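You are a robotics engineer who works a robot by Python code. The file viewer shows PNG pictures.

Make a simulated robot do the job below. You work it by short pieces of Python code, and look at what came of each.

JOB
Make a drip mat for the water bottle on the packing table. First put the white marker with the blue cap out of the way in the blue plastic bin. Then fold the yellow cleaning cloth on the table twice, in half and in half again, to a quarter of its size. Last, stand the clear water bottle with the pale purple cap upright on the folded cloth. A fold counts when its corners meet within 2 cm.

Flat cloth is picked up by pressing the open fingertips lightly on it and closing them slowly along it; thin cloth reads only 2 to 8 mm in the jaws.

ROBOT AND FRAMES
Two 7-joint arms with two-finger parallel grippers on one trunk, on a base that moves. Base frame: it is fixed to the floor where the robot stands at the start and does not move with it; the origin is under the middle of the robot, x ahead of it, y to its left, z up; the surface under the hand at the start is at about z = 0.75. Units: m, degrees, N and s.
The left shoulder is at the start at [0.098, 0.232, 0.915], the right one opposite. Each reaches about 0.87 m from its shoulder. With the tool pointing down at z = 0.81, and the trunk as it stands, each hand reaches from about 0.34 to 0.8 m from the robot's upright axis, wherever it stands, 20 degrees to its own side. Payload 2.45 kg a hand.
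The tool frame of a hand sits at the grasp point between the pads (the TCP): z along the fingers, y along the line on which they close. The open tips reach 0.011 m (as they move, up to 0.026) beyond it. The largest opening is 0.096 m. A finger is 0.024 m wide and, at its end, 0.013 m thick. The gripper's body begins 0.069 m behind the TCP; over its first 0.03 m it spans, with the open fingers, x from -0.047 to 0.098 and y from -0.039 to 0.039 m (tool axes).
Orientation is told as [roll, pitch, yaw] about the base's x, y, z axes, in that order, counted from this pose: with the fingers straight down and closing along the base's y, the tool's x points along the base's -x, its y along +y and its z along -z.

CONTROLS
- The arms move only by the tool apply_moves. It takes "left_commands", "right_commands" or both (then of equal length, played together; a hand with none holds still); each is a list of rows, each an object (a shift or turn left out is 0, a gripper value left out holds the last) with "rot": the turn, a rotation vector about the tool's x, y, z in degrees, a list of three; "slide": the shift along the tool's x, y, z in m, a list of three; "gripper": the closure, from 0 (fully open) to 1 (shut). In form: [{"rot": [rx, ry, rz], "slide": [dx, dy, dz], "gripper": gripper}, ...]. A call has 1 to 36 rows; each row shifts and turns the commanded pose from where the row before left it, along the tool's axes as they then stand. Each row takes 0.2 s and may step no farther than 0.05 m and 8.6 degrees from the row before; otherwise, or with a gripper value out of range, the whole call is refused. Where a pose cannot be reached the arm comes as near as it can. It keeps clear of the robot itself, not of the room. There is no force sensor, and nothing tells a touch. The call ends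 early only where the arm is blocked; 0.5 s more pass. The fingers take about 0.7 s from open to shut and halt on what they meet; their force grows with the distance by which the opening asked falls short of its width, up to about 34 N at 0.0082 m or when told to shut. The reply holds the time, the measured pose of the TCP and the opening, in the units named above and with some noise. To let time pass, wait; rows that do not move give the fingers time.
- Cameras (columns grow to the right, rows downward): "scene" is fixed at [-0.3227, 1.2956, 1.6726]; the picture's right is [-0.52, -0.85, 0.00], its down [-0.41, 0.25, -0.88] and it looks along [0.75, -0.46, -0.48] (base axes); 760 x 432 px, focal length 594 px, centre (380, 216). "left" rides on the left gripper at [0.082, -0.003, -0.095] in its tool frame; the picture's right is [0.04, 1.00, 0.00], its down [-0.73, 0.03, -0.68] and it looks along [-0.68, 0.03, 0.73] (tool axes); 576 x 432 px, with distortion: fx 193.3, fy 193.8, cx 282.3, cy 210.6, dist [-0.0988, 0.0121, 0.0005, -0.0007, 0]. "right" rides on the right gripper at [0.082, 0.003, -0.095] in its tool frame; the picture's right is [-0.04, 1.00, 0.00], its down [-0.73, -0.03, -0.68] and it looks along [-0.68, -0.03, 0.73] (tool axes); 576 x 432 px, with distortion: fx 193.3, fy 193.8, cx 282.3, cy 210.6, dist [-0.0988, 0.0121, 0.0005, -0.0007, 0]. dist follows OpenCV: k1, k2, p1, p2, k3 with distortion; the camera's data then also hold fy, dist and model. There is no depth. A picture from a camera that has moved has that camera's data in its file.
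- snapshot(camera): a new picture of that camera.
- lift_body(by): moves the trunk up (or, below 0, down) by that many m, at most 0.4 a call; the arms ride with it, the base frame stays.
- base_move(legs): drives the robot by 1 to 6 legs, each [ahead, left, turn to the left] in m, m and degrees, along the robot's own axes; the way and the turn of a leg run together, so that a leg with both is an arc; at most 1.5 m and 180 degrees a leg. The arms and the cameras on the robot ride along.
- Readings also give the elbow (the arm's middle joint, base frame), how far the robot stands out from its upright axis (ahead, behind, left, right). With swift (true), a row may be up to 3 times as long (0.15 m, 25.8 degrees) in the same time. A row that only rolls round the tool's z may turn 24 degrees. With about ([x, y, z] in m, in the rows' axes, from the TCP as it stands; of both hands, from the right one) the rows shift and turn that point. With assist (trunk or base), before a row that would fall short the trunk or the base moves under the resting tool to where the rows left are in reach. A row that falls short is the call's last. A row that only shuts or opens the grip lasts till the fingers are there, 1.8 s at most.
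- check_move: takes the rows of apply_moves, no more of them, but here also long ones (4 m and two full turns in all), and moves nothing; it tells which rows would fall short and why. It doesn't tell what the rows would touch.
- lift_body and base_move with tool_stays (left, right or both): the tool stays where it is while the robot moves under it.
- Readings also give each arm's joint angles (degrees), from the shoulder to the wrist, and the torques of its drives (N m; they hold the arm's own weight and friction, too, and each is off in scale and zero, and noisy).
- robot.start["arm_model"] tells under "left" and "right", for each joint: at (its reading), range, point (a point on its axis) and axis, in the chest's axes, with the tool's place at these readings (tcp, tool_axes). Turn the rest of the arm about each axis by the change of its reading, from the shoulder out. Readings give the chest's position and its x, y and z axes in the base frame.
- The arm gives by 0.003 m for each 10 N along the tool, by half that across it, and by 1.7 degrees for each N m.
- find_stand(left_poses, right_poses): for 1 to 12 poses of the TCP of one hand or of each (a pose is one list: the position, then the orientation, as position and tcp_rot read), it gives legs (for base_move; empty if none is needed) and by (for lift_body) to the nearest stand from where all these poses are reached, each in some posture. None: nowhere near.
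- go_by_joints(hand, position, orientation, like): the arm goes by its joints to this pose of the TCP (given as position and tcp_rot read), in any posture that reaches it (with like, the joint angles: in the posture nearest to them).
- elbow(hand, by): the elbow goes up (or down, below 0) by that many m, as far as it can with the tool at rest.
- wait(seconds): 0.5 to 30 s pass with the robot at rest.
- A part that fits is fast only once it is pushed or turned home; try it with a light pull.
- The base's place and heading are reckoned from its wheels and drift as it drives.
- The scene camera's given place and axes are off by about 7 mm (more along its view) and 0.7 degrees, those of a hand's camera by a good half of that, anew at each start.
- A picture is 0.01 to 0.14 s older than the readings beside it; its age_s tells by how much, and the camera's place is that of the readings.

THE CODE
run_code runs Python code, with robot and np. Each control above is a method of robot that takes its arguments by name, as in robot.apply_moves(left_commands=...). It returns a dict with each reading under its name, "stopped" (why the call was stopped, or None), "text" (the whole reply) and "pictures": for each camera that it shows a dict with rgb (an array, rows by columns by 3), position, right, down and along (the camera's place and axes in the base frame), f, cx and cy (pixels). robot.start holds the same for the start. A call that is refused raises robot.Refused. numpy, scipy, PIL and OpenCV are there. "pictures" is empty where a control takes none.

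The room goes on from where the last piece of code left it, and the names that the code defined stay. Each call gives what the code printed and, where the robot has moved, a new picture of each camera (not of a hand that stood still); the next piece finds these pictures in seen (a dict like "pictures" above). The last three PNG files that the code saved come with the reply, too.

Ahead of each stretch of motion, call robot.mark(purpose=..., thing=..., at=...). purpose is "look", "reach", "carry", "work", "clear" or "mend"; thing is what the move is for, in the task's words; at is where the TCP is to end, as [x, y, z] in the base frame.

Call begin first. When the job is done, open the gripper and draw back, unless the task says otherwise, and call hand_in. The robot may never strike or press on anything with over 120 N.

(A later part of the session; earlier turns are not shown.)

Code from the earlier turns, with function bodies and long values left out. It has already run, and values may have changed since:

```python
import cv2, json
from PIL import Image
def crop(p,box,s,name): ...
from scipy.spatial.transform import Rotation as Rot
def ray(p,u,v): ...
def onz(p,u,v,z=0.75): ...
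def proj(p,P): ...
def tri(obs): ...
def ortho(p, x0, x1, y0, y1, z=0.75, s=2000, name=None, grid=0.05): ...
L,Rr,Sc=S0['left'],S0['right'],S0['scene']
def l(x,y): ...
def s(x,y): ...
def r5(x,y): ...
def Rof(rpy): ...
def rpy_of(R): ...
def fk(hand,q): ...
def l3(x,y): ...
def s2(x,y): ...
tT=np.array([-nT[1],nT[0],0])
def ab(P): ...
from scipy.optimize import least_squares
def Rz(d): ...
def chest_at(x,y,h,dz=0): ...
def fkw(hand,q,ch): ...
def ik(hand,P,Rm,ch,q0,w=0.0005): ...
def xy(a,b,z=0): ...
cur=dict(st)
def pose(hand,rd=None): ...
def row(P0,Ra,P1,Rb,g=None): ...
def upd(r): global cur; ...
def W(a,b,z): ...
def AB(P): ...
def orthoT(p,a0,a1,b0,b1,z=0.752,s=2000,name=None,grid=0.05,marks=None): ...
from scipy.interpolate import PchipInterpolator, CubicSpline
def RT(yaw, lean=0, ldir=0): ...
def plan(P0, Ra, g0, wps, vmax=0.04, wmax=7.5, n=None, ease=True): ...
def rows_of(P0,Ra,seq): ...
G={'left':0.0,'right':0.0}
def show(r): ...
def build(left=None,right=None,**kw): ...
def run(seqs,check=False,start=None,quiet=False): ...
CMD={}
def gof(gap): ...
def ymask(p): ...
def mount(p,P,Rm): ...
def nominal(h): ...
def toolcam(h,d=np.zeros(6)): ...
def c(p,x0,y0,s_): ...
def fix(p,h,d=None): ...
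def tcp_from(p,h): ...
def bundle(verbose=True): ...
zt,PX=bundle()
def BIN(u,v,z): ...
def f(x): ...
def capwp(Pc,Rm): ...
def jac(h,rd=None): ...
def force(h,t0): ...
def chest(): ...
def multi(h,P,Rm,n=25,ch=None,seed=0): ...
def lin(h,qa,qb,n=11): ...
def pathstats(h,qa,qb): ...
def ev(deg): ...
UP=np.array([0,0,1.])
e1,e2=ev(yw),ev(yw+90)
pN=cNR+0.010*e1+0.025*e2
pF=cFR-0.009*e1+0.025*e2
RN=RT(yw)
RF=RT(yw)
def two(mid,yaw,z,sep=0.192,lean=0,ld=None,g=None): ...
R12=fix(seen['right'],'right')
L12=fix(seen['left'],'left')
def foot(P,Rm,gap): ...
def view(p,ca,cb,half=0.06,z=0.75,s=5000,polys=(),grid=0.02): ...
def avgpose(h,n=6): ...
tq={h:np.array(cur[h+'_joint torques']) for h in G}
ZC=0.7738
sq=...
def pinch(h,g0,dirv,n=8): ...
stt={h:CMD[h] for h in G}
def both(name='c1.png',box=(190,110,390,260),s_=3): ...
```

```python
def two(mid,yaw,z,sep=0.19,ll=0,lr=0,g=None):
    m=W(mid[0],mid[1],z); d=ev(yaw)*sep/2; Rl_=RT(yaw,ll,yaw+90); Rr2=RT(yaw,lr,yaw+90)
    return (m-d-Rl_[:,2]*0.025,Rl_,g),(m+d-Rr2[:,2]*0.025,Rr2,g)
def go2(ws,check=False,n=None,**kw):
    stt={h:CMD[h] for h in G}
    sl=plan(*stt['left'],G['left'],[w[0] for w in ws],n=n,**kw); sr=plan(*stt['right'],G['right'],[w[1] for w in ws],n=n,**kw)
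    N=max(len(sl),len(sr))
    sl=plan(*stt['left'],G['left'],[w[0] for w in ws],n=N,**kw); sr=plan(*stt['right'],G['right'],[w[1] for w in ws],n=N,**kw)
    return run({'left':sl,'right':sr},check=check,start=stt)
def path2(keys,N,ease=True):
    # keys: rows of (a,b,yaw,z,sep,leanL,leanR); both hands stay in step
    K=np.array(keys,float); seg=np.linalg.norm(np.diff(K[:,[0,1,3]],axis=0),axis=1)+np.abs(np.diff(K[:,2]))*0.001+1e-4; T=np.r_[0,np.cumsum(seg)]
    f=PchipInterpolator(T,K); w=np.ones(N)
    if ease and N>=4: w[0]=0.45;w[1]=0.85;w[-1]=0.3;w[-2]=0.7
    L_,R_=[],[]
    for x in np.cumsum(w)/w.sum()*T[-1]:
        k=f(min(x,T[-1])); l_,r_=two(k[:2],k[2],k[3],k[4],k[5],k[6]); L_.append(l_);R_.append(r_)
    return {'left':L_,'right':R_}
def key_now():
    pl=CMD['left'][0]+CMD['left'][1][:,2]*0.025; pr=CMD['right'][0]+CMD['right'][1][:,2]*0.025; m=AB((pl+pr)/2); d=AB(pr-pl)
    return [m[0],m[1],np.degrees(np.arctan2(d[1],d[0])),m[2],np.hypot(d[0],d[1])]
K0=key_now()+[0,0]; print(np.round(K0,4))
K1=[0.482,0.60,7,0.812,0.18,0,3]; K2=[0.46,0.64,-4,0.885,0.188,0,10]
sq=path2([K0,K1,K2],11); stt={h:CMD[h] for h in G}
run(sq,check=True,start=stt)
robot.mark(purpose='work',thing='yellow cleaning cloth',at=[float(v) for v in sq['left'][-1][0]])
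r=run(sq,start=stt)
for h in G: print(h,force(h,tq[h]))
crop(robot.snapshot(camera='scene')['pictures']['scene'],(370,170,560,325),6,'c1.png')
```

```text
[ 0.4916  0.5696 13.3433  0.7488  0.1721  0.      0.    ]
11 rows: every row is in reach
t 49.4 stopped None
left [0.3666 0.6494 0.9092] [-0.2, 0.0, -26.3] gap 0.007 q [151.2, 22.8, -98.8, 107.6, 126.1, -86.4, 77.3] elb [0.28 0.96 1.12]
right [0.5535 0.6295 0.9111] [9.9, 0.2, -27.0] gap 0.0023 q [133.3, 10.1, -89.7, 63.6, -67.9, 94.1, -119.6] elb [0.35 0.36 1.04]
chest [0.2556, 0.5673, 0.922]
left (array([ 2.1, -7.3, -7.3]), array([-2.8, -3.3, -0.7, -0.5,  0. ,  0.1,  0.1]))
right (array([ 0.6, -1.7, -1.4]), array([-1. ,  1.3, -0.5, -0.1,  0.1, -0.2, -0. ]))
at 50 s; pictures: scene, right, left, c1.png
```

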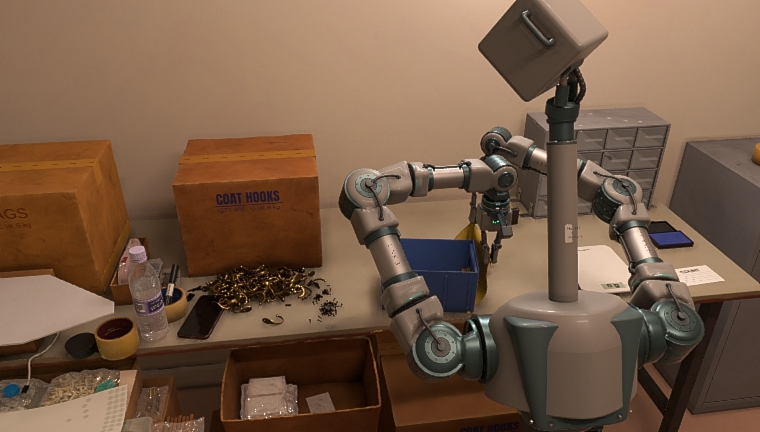

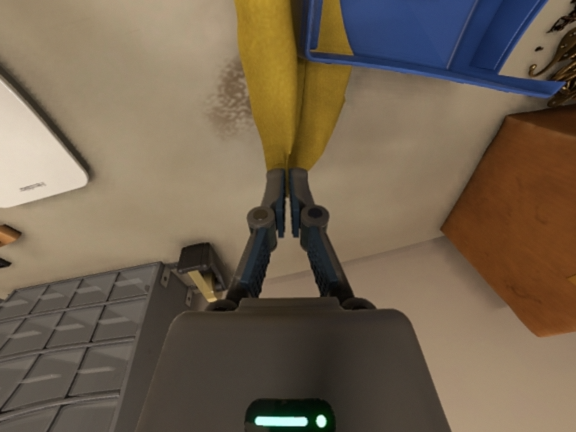

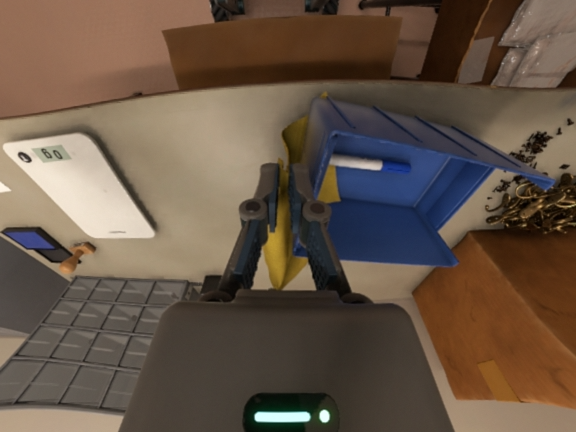

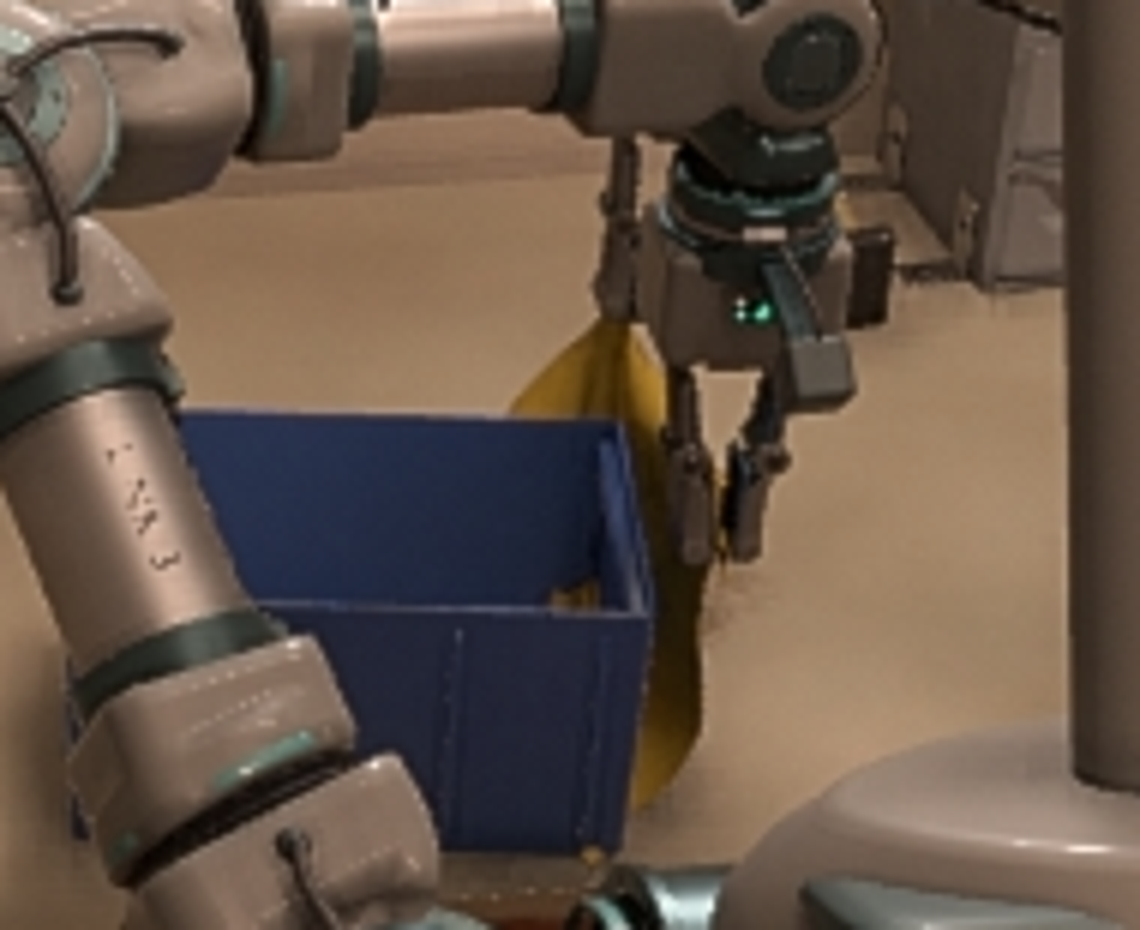

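```python
K3=[0.448,0.668,-8,0.93,0.19,0,15]; K4=[0.445,0.682,-9,0.98,0.19,0,20]
sq=path2([K2,K3,K4],8); stt={h:CMD[h] for h in G}
run(sq,check=True,start=stt)
robot.mark(purpose='work',thing='yellow cleaning cloth',at=[float(v) for v in sq['left'][-1][0]])
r=run(sq,start=stt)
crop(robot.snapshot(camera='scene')['pictures']['scene'],(370,170,560,325),6,'c1.png')
both('c2.png',box=(200,0,400,280),s_=3)
```

```text
8 rows: every row is in reach
t 56.5 stopped None
left [0.3504 0.6984 1.0032] [-0.1, 0.2, -31.4] gap 0.007 q [155.6, 28.8, -89.9, 102.2, 132.1, -101.4, 69.2] elb [0.25 0.99 1.13]
right [0.5388 0.6612 1.0036] [20.0, 0.3, -31.7] gap 0.0019 q [138.8, 8.5, -82.7, 58.7, -63.5, 94.2, -113.4] elb [0.33 0.36 1.07]
chest [0.256, 0.5667, 0.9214]
at 58 s; pictures: scene, right, left, c1.png, c2.png
```

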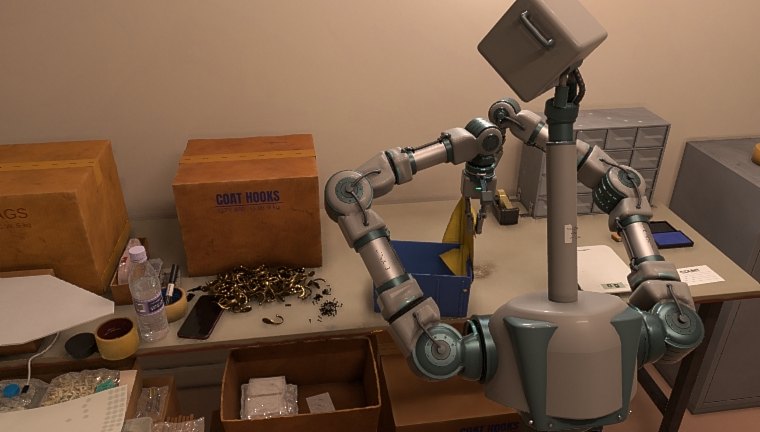

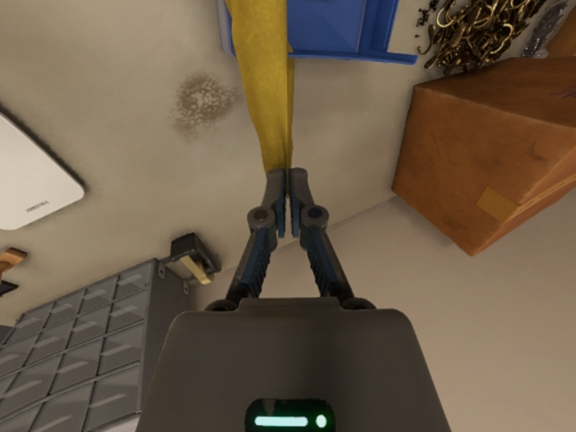

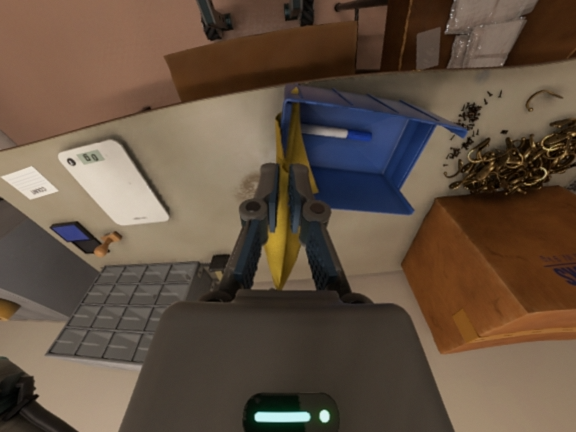

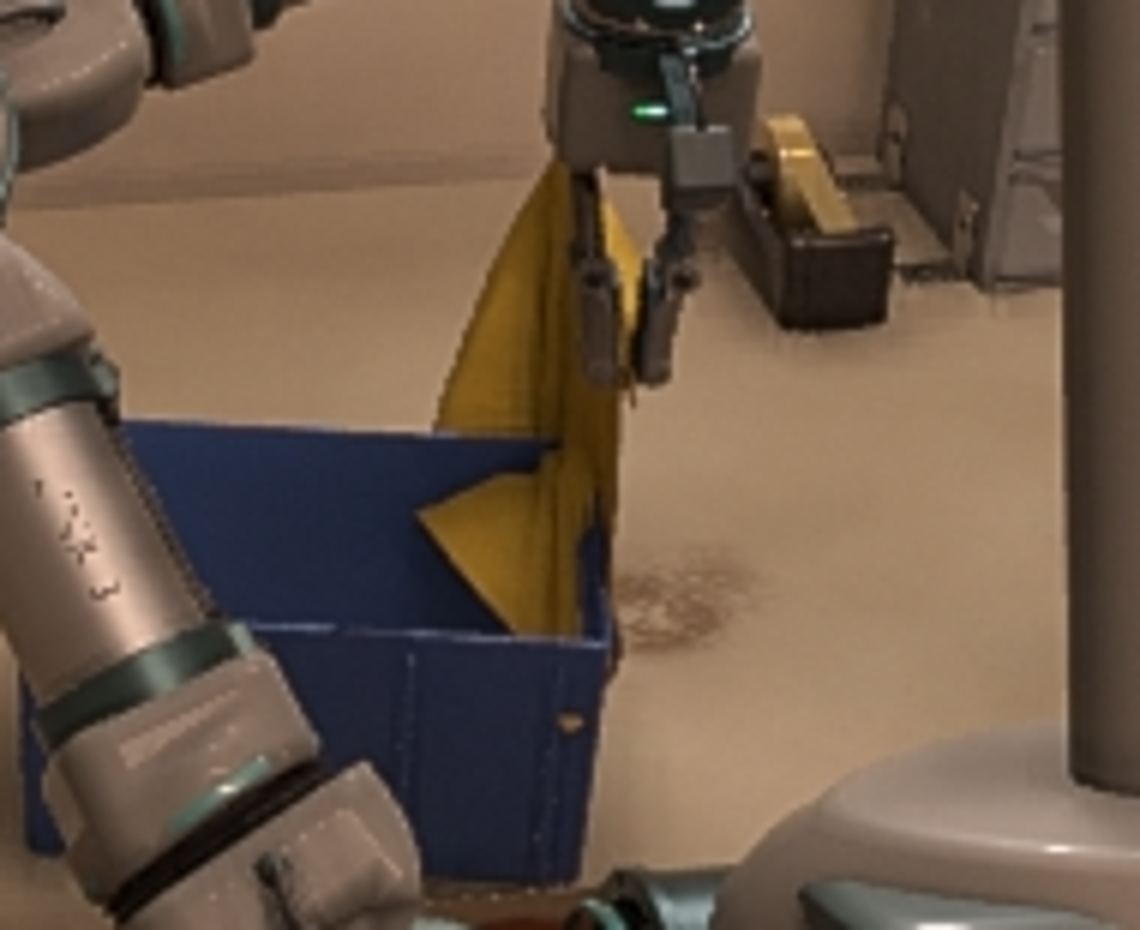

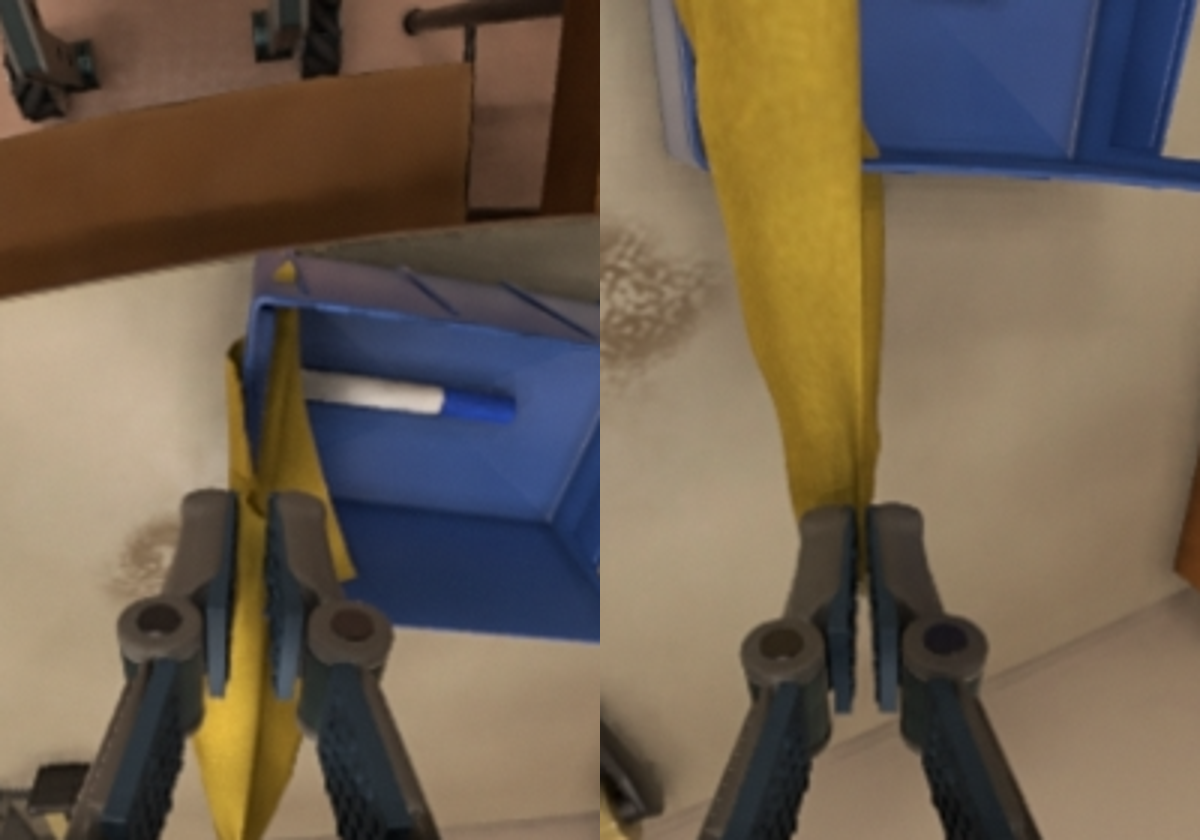

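```python
L13=fix(robot.snapshot(camera='left')['pictures']['left'],'left'); R13=fix(robot.snapshot(camera='right')['pictures']['right'],'right')
crop(L13,(250,60,490,240),5,'c1.png')
for n_,o in {'NL':(L13,284.5,99),'FL':(L13,466,131),'FR':(L13,413,213),'FRr':(R13,417,62),'NRr':(R13,235,56),'NLbot':(L13,285,85)}.items(): print(n_,AB(onz(*o,z=0.871 if 'bot' not in n_ else 0.749)).round(3))
print(AB(tri([(L13,413,213),(R13,417,62)])[0]))
orthoT(L13,0.25,0.62,0.55,1.05,z=0.749,name='c2.png',s=2200);
```

```text
NL [0.318 0.703 0.871]
FL [0.37  0.929 0.871]
FR [0.51  0.902 0.871]
FRr [0.512 0.906 0.871]
NRr [0.463 0.676 0.871]
NLbot [0.323 0.705 0.749]
[0.51137717 0.90381814 0.87082875]
at 63 s; pictures: c1.png, c2.png
```

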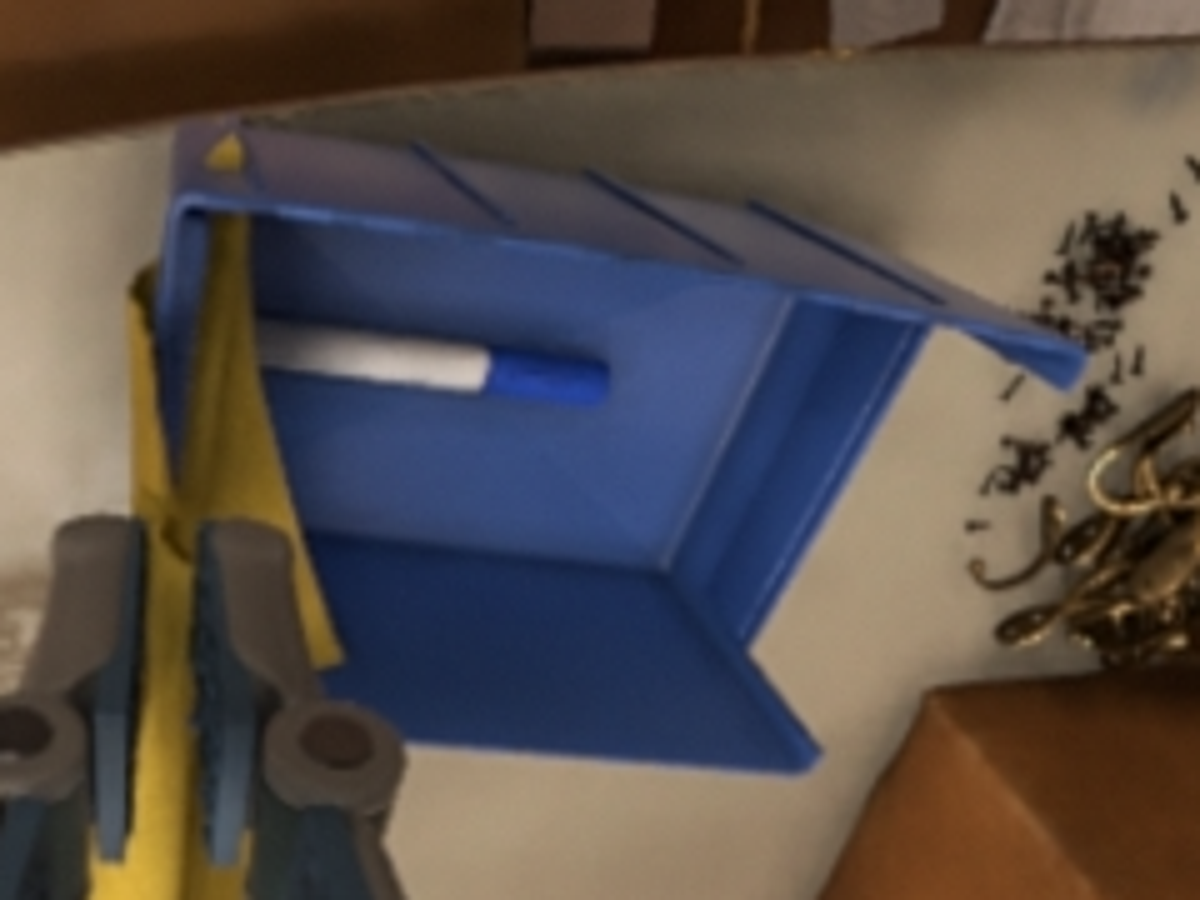

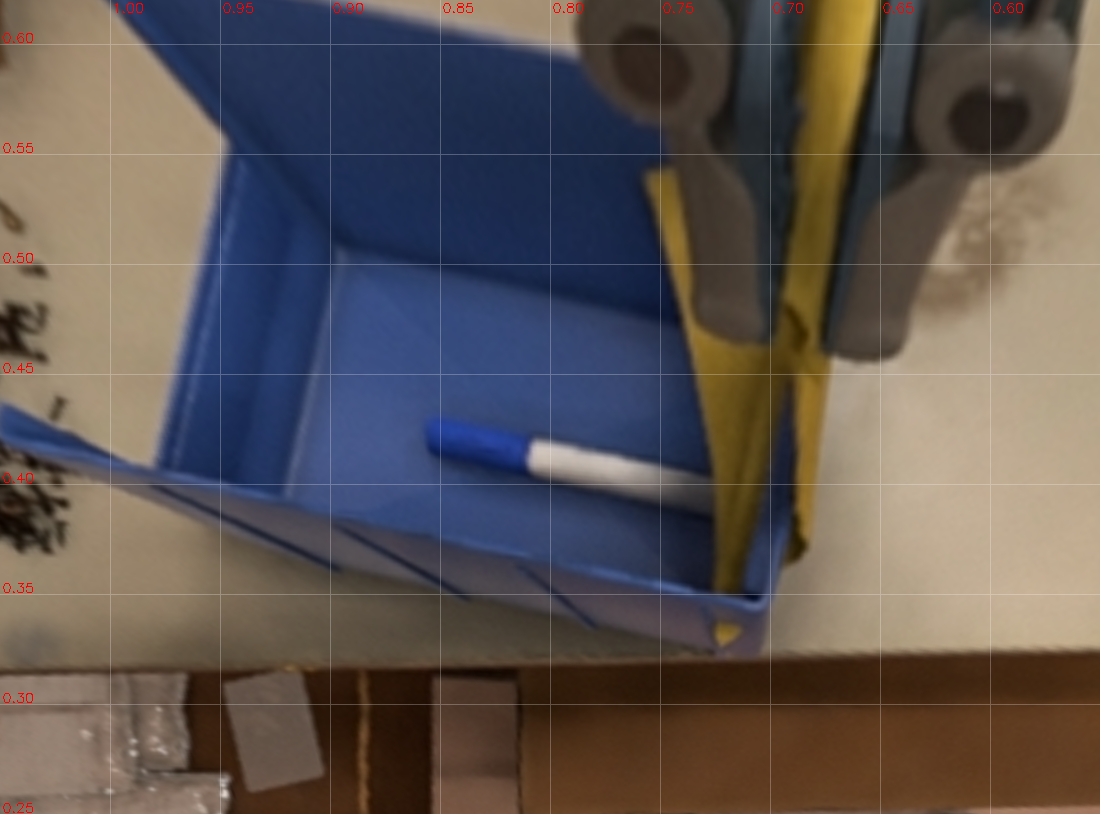

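```python
K5=[0.452,0.703,-10,1.005,0.19,0,25]; K6=[0.456,0.708,-10,1.075,0.19,-3,32]
sq=path2([K4,K5,K6],11); stt={h:CMD[h] for h in G}
txt=robot.check_move(**{h+'_commands':rows_of(*stt[h],sq[h]) for h in G})['text']; print(txt)
if 'every row' in txt:
    robot.mark(purpose='work',thing='yellow cleaning cloth',at=[float(v) for v in sq['left'][-1][0]])
    r=run(sq,start=stt)
    crop(robot.snapshot(camera='scene')['pictures']['scene'],(370,130,560,325),5,'c1.png')
    both('c2.png',box=(200,0,400,280),s_=3)
```

```text
every row is in reach
t 69.5 stopped None
left [0.363  0.7279 1.0996] [-3.2, 0.2, -32.3] gap 0.0062 q [159.8, 28.1, -86.4, 85.5, 135.2, -113.3, 60.5] elb [0.24 0.98 1.16]
right [0.5493 0.6796 1.0967] [31.9, -0.1, -32.8] gap 0.0019 q [144.0, 2.8, -78.0, 41.6, -59.5, 94.2, -118.6] elb [0.32 0.4  1.1 ]
chest [0.2557, 0.5672, 0.9219]
at 71 s; pictures: scene, right, left, c1.png, c2.png
```

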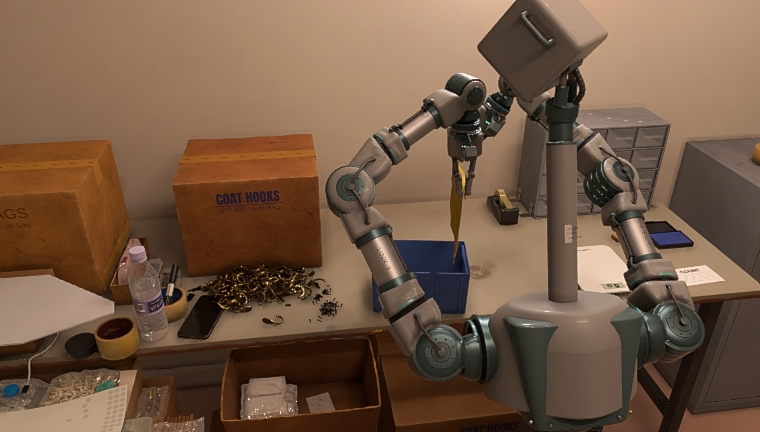

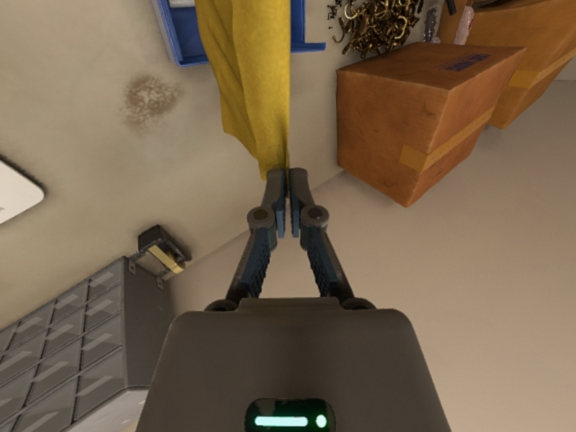

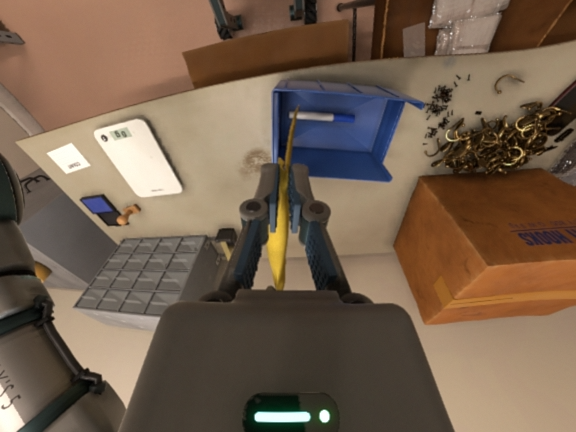

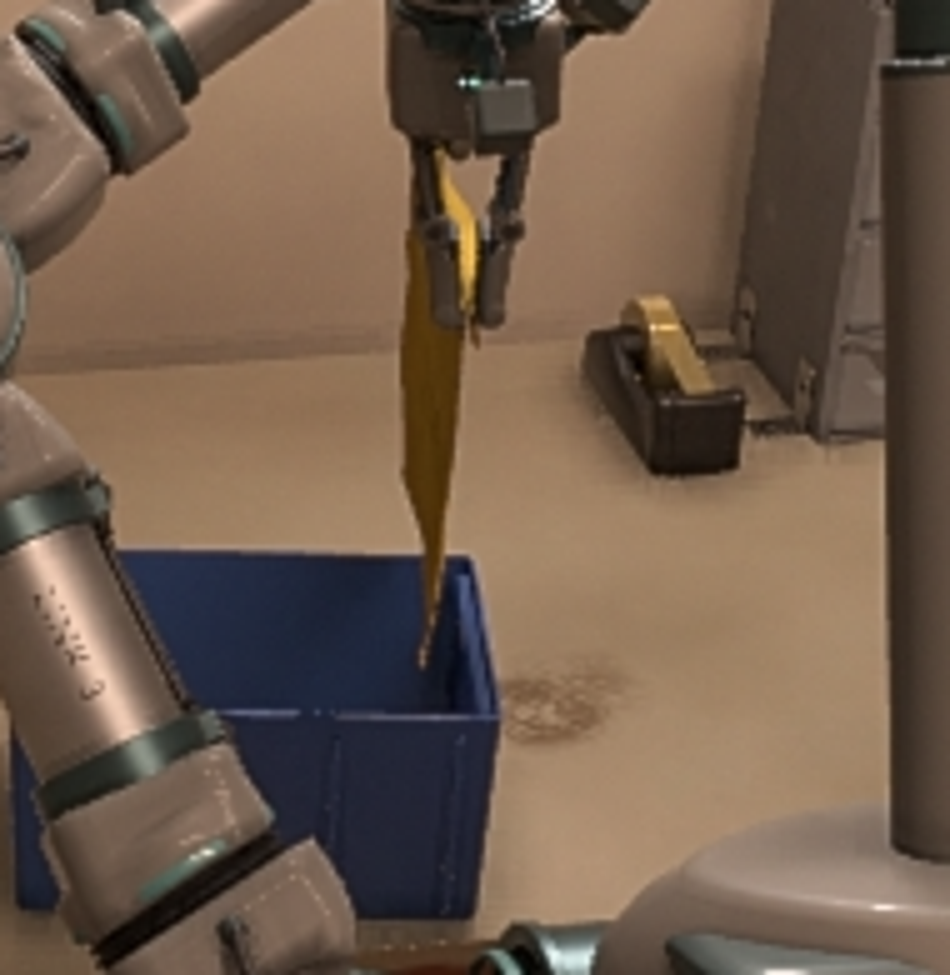

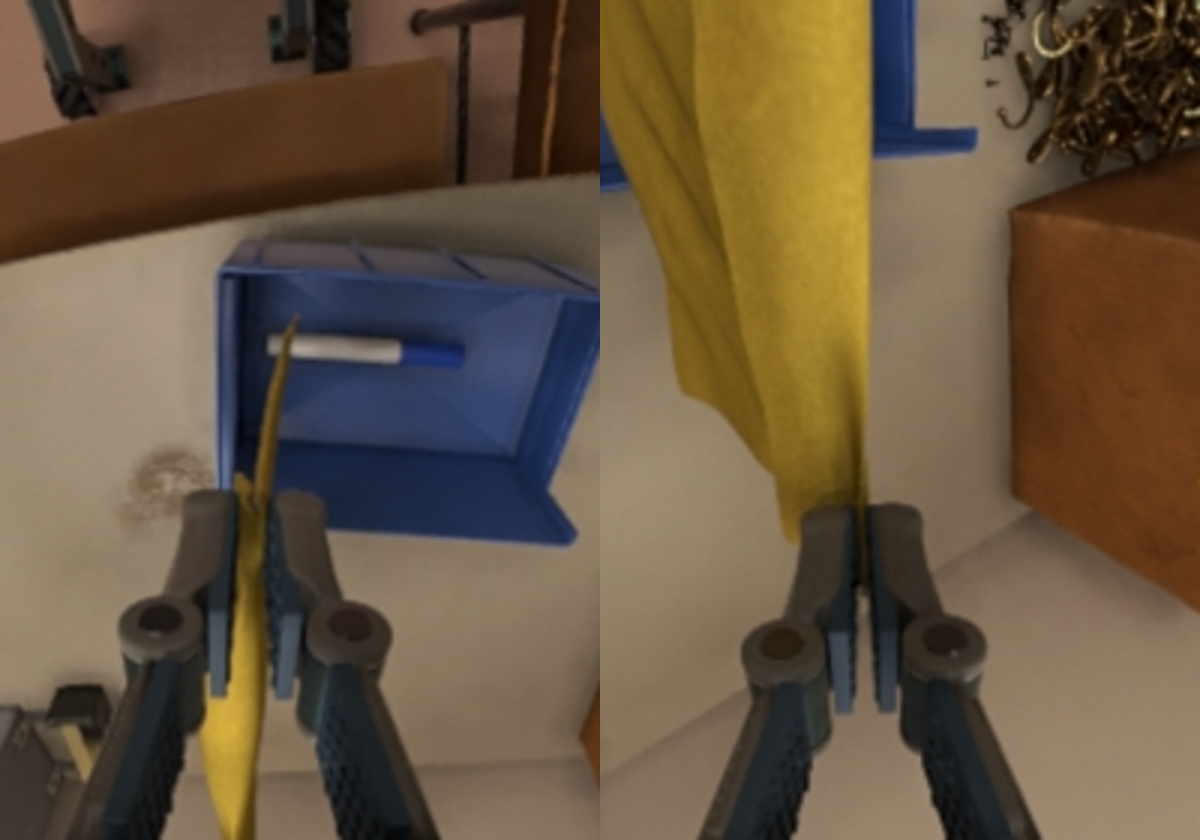

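```python
L14=fix(seen['left'],'left'); R14=fix(seen['right'],'right'); S14=seen['scene']
Pl_,Rl_=pose('left')
s1=lambda x,y:(380+x/7,205+y/7)
SP=[(PX['clothFR'],s1(966,330)),(PX['clothNR'],s1(1120,653)),(PX['tail'],s1(787,192)),(PX['capstart'],s1(987,158)),(PX['binNR'],s1(780,213)),(PX['binNL'],s1(675,408)),
    (PX['btn'],(370+1052/4,170+455/4)),(PX['logo'],(370+851/4,170+319/4)),(Pl_+Rl_@np.array([0.006,0,0.025]),(370+470/5,130+327/5))]
def scam(d,p=Sc):
    Rc=np.array([Sc['right'],Sc['down'],Sc['along']]).T@Rot.from_rotvec(np.radians(d[3:])).as_matrix()
    q=dict(p); q.update(position=np.array(Sc['position'])+d[:3],right=Rc[:,0],down=Rc[:,1],along=Rc[:,2]); return q
s_=least_squares(lambda d:np.r_[np.concatenate([proj(scam(d),P)-uv for P,uv in SP])/0.7,d[:3]/0.02,d[3:]/1.2],np.zeros(6)); DS=s_.x; print(DS.round(3),(s_.fun[:-6]*0.7).round(1))
SC=scam(DS,S14)
X,e=tri([(L14,298.3,104.5),(SC,370+423/5,130+668/5)]); print('near bottom',AB(X).round(3),e,'tip',AB(Pl_+Rl_[:,2]*0.025).round(3))
X,e=tri([(R14,226.3,130.5),(SC,370+403/5,130+472/5)]); Pr_,Rr3=pose('right'); print('far bottom',AB(X).round(3),e,'tip',AB(Pr_+Rr3[:,2]*0.025).round(3))
stt={h:CMD[h] for h in G}
for yaw,b0 in [(0,0.425),(-6,0.425)]:
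    keys=[K6,[0.475,0.58,-8,1.07,0.19,0,20],[0.49,b0,yaw,0.96,0.19,0,5],[0.49,b0+0.14,yaw,0.82,0.19,0,0],[0.49,b0+0.05,yaw,0.755,0.19,0,0]]
    run(path2(keys,24),check=True,start=stt)
```

```text
[ 0.008 -0.007  0.016 -0.885 -1.068 -0.367] [ 0.2  0.2 -0.1  0.2  0.6 -0.  -0.4 -0.1 -0.5  0.4  0.4  0.5 -0.3 -0.3
  0.1  0.   0.1 -0.8]
near bottom [0.355 0.739 0.891] [0.0003, 0.0003] tip [0.363 0.727 1.075]
far bottom [0.574 0.701 0.873] [0.0061, 0.0061] tip [0.552 0.693 1.075]
24 rows: every row is in reach
24 rows: every row is in reach
at 76 s; pictures: scene
```

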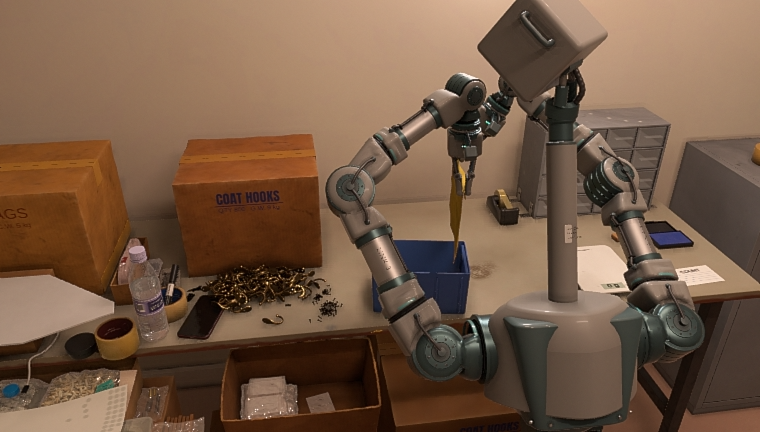

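```python
K7=[0.495,0.595,-3,0.812,0.19,0,0]
keys=[K6,[0.468,0.63,-8,1.08,0.19,0,28],[0.488,0.48,-4,1.03,0.19,0,12],[0.495,0.425,-3,0.97,0.19,0,3],[0.495,0.445,-3,0.928,0.19,0,0],[0.495,0.52,-3,0.866,0.19,0,0],K7]
sq=path2(keys,34); stt={h:CMD[h] for h in G}
txt=robot.check_move(**{h+'_commands':rows_of(*stt[h],sq[h]) for h in G})['text']; print(txt)
if 'every row' in txt:
    robot.mark(purpose='work',thing='yellow cleaning cloth',at=[float(v) for v in sq['left'][-1][0]])
    r=run(sq,start=stt)
    L15=fix(robot.snapshot(camera='left')['pictures']['left'],'left'); R15=fix(robot.snapshot(camera='right')['pictures']['right'],'right')
    orthoT(L15,0.33,0.68,0.35,0.72,z=0.75,name='c1.png',s=2600); orthoT(R15,0.33,0.68,0.35,0.72,z=0.75,name='c2.png',s=2600)
```

```text
every row is in reach
t 87.7 stopped None
left [0.4016 0.6016 0.8361] [-0.2, 0.1, -25.7] gap 0.0057 q [145.4, 14.0, -104.4, 102.0, 120.4, -78.8, 77.8] elb [0.32 0.91 1.09]
right [0.5908 0.5909 0.838 ] [0.3, 0.1, -26.0] gap 0.0019 q [128.2, 8.3, -94.0, 58.0, -75.8, 96.5, -126.7] elb [0.36 0.37 1.  ]
chest [0.2547, 0.5654, 0.9197]
at 89 s; pictures: scene, right, left, c1.png, c2.png
```

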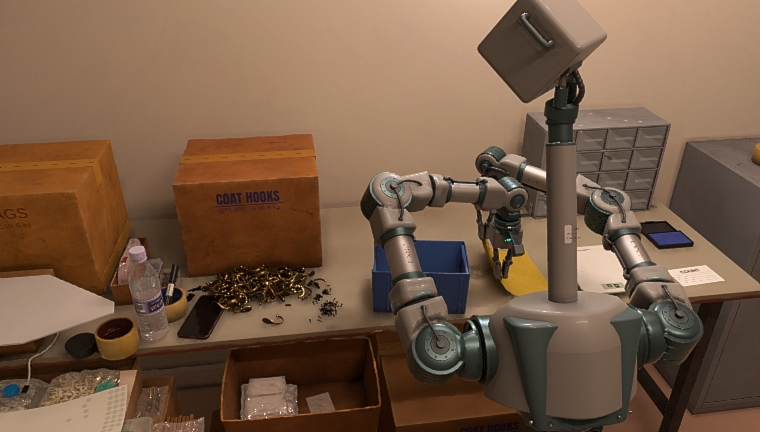

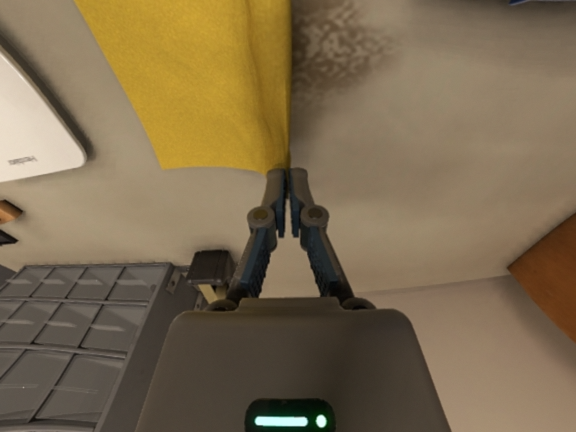

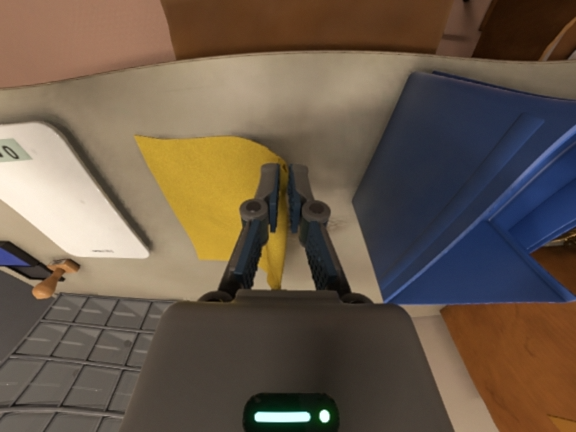

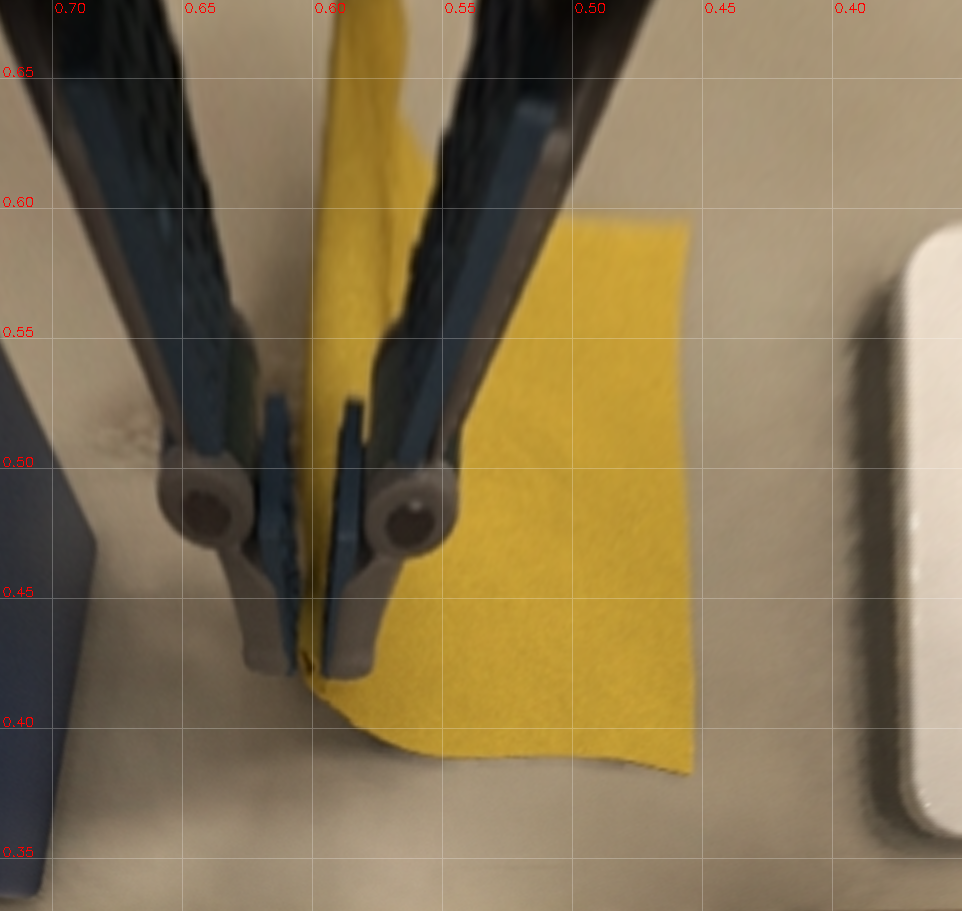

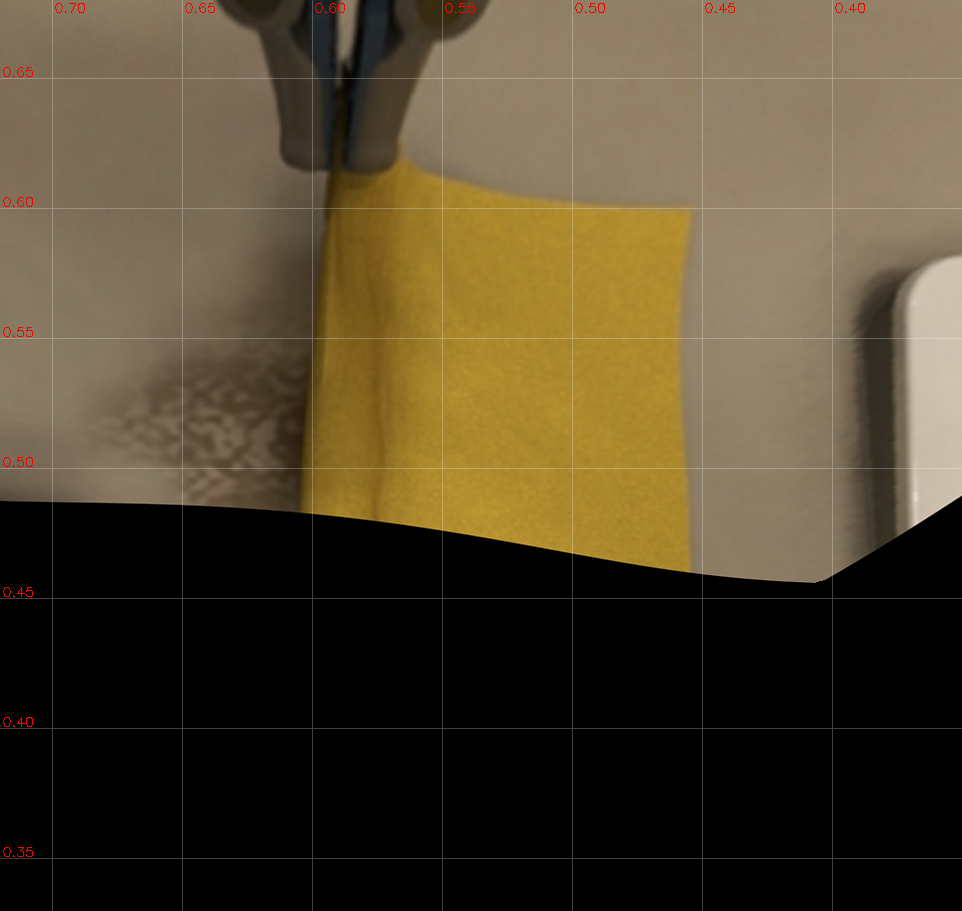

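```python
K8=[0.491,0.4945,0,0.7555,0.193,0,0]
keys=[K7,[0.493,0.555,-2,0.817,0.191,-4,-4],[0.491,0.515,-0.5,0.80,0.192,-10,-10],[0.491,0.495,0,0.776,0.193,-10,-10],K8]
sq=path2(keys,16); stt={h:CMD[h] for h in G}
txt=robot.check_move(**{h+'_commands':rows_of(*stt[h],sq[h]) for h in G})['text']; print(txt)
def look(a0=0.34,a1=0.66,b0=0.38,b1=0.64,z=0.753,s=2600,name='c1.png',polysL=(),polysR=()):
    global LL,RR
    LL=fix(robot.snapshot(camera='left')['pictures']['left'],'left'); RR=fix(robot.snapshot(camera='right')['pictures']['right'],'right')
    ims=[]
    for p,pl in ((LL,polysL),(RR,polysR)):
        im=orthoT(p,a0,a1,b0,b1,z=z,s=s)
        for po in pl: cv2.polylines(im,[np.array([[(b1-q[1])*s,(a1-q[0])*s] for q in po],np.int32)],True,(255,0,0),1)
        ims.append(im)
    Image.fromarray(np.hstack(ims)).save(name)
if 'every row' in txt:
    robot.mark(purpose='work',thing='yellow cleaning cloth',at=[float(v) for v in sq['left'][-1][0]])
    r=run(sq,start=stt)
    look(); both('c2.png',box=(160,80,400,260),s_=3)
    print([ (AB(CMD[h][0]).round(4),cur[h+'_joint torques']) for h in G])
```

```text
every row is in reach
t 97.4 stopped None
left [0.3946 0.4957 0.7807] [-0.3, 0.1, -22.6] gap 0.0064 q [138.8, -3.5, -106.0, 89.4, 117.8, -74.1, 85.3] elb [0.34 0.8  1.06]
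right [0.5898 0.4961 0.7817] [0.1, 0.1, -23.0] gap 0.0019 q [123.9, 23.1, -96.8, 71.7, -79.3, 91.3, -131.6] elb [0.35 0.28 0.98]
chest [0.254, 0.5651, 0.923]
[(array([0.3945, 0.4945, 0.7805]), [16.27, 4.02, 7.72, -3.77, 0.06, 0.03, 0.09]), (array([0.5875, 0.4945, 0.7805]), [28.25, 1.32, 9.84, -0.12, -0.04, -0.17, 0.15])]
at 100 s; pictures: scene, right, left, c1.png, c2.png
```

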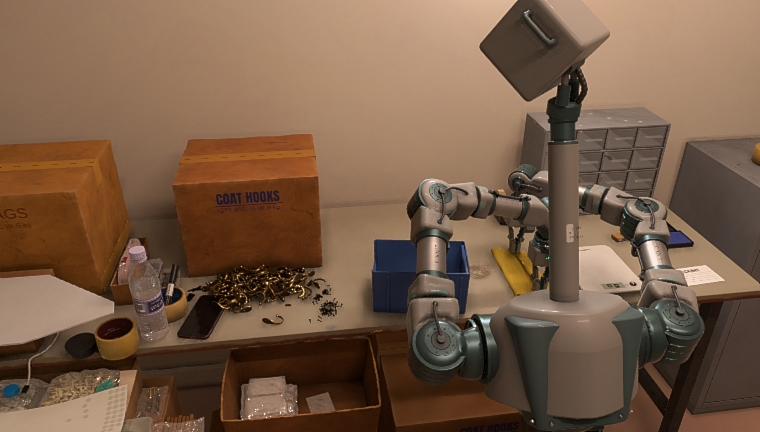

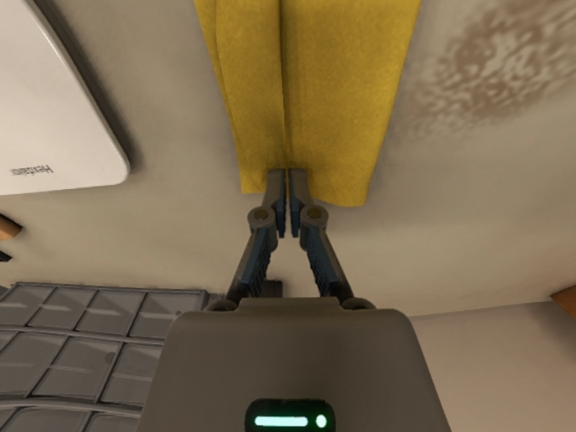

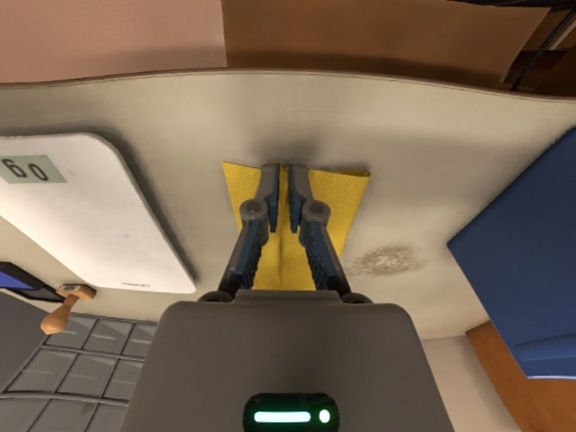

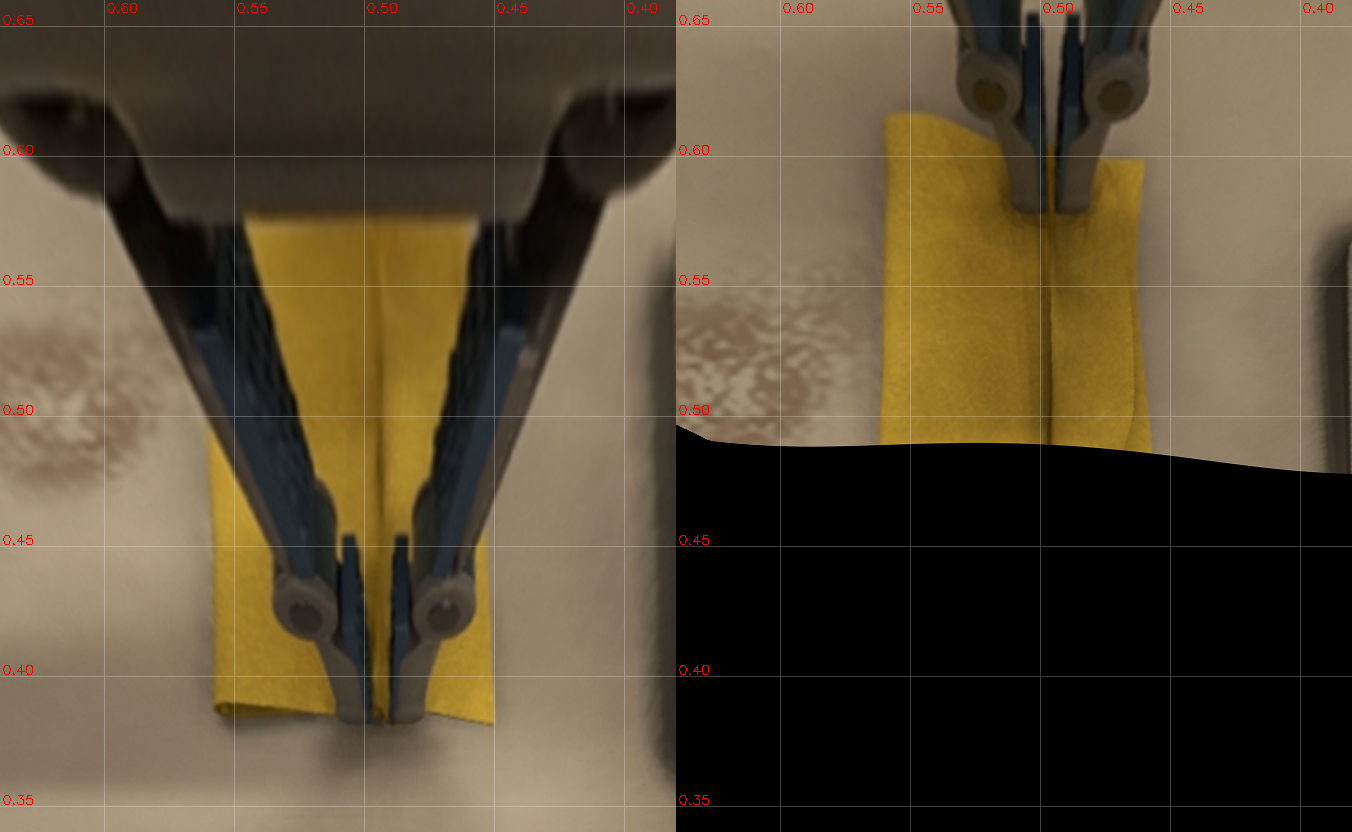

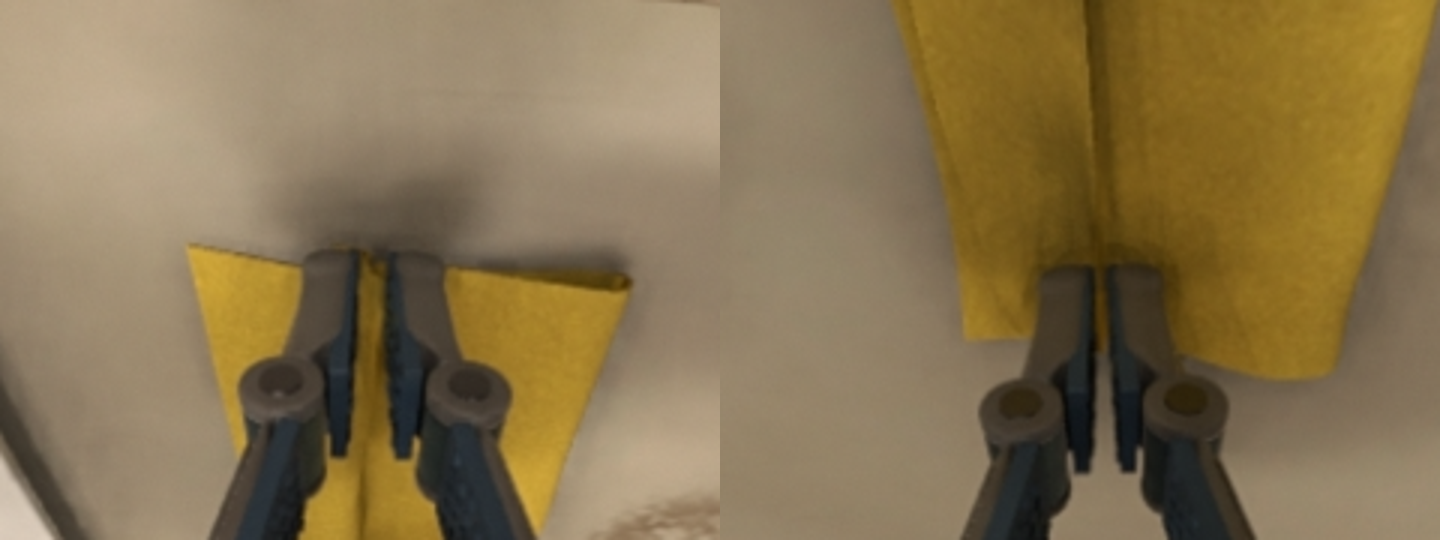

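```python
def unpinch(h,g1,gnow,dirv,dz=-0.0022,n=8):
    P,Rm=CMD[h]; P=P+UP*dz; seq=[(P,Rm,1.0),(P,Rm,1.0)]
    for i in range(1,n+1):
        gp=g1*i/n; seq.append((P+dirv*max(gp-gnow,0)/2,Rm,gof(gp)))
    return seq+[seq[-1]]
stt={h:CMD[h] for h in G}; tq={h:np.array(cur[h+'_joint torques']) for h in G}
sq={'left':unpinch('left',0.036,0.006,-tT),'right':unpinch('right',0.024,0.002,-tT)}
robot.mark(purpose='work',thing='yellow cleaning cloth',at=[float(v) for v in sq['left'][-1][0]])
r=run(sq,start=stt)
for h in G: print(h,force(h,tq[h]))
look(); both('c2.png',box=(160,80,400,260),s_=3)
```

```text
t 103.1 stopped None
left [0.3951 0.4814 0.7776] [0.1, 0.1, -22.5] gap 0.0354 q [138.0, -6.2, -105.7, 86.1, 117.8, -75.0, 85.1] elb [0.34 0.79 1.06]
right [0.5888 0.4837 0.7785] [0.2, -0.3, -22.8] gap 0.0242 q [123.6, 24.7, -96.8, 72.9, -79.7, 90.8, -132.2] elb [0.35 0.27 0.98]
chest [0.2538, 0.565, 0.923]
left (array([-0. , -0.2, -1.3]), array([-0.6, -0.1, -0.2,  0.2, -0. ,  0.1,  0.1]))
right (array([ 0.7,  0.9, -1.5]), array([-0.9, -0.6, -0.1, -0.4,  0.1,  0.2, -0. ]))
at 103 s; pictures: scene, right, left, c1.png, c2.png
```

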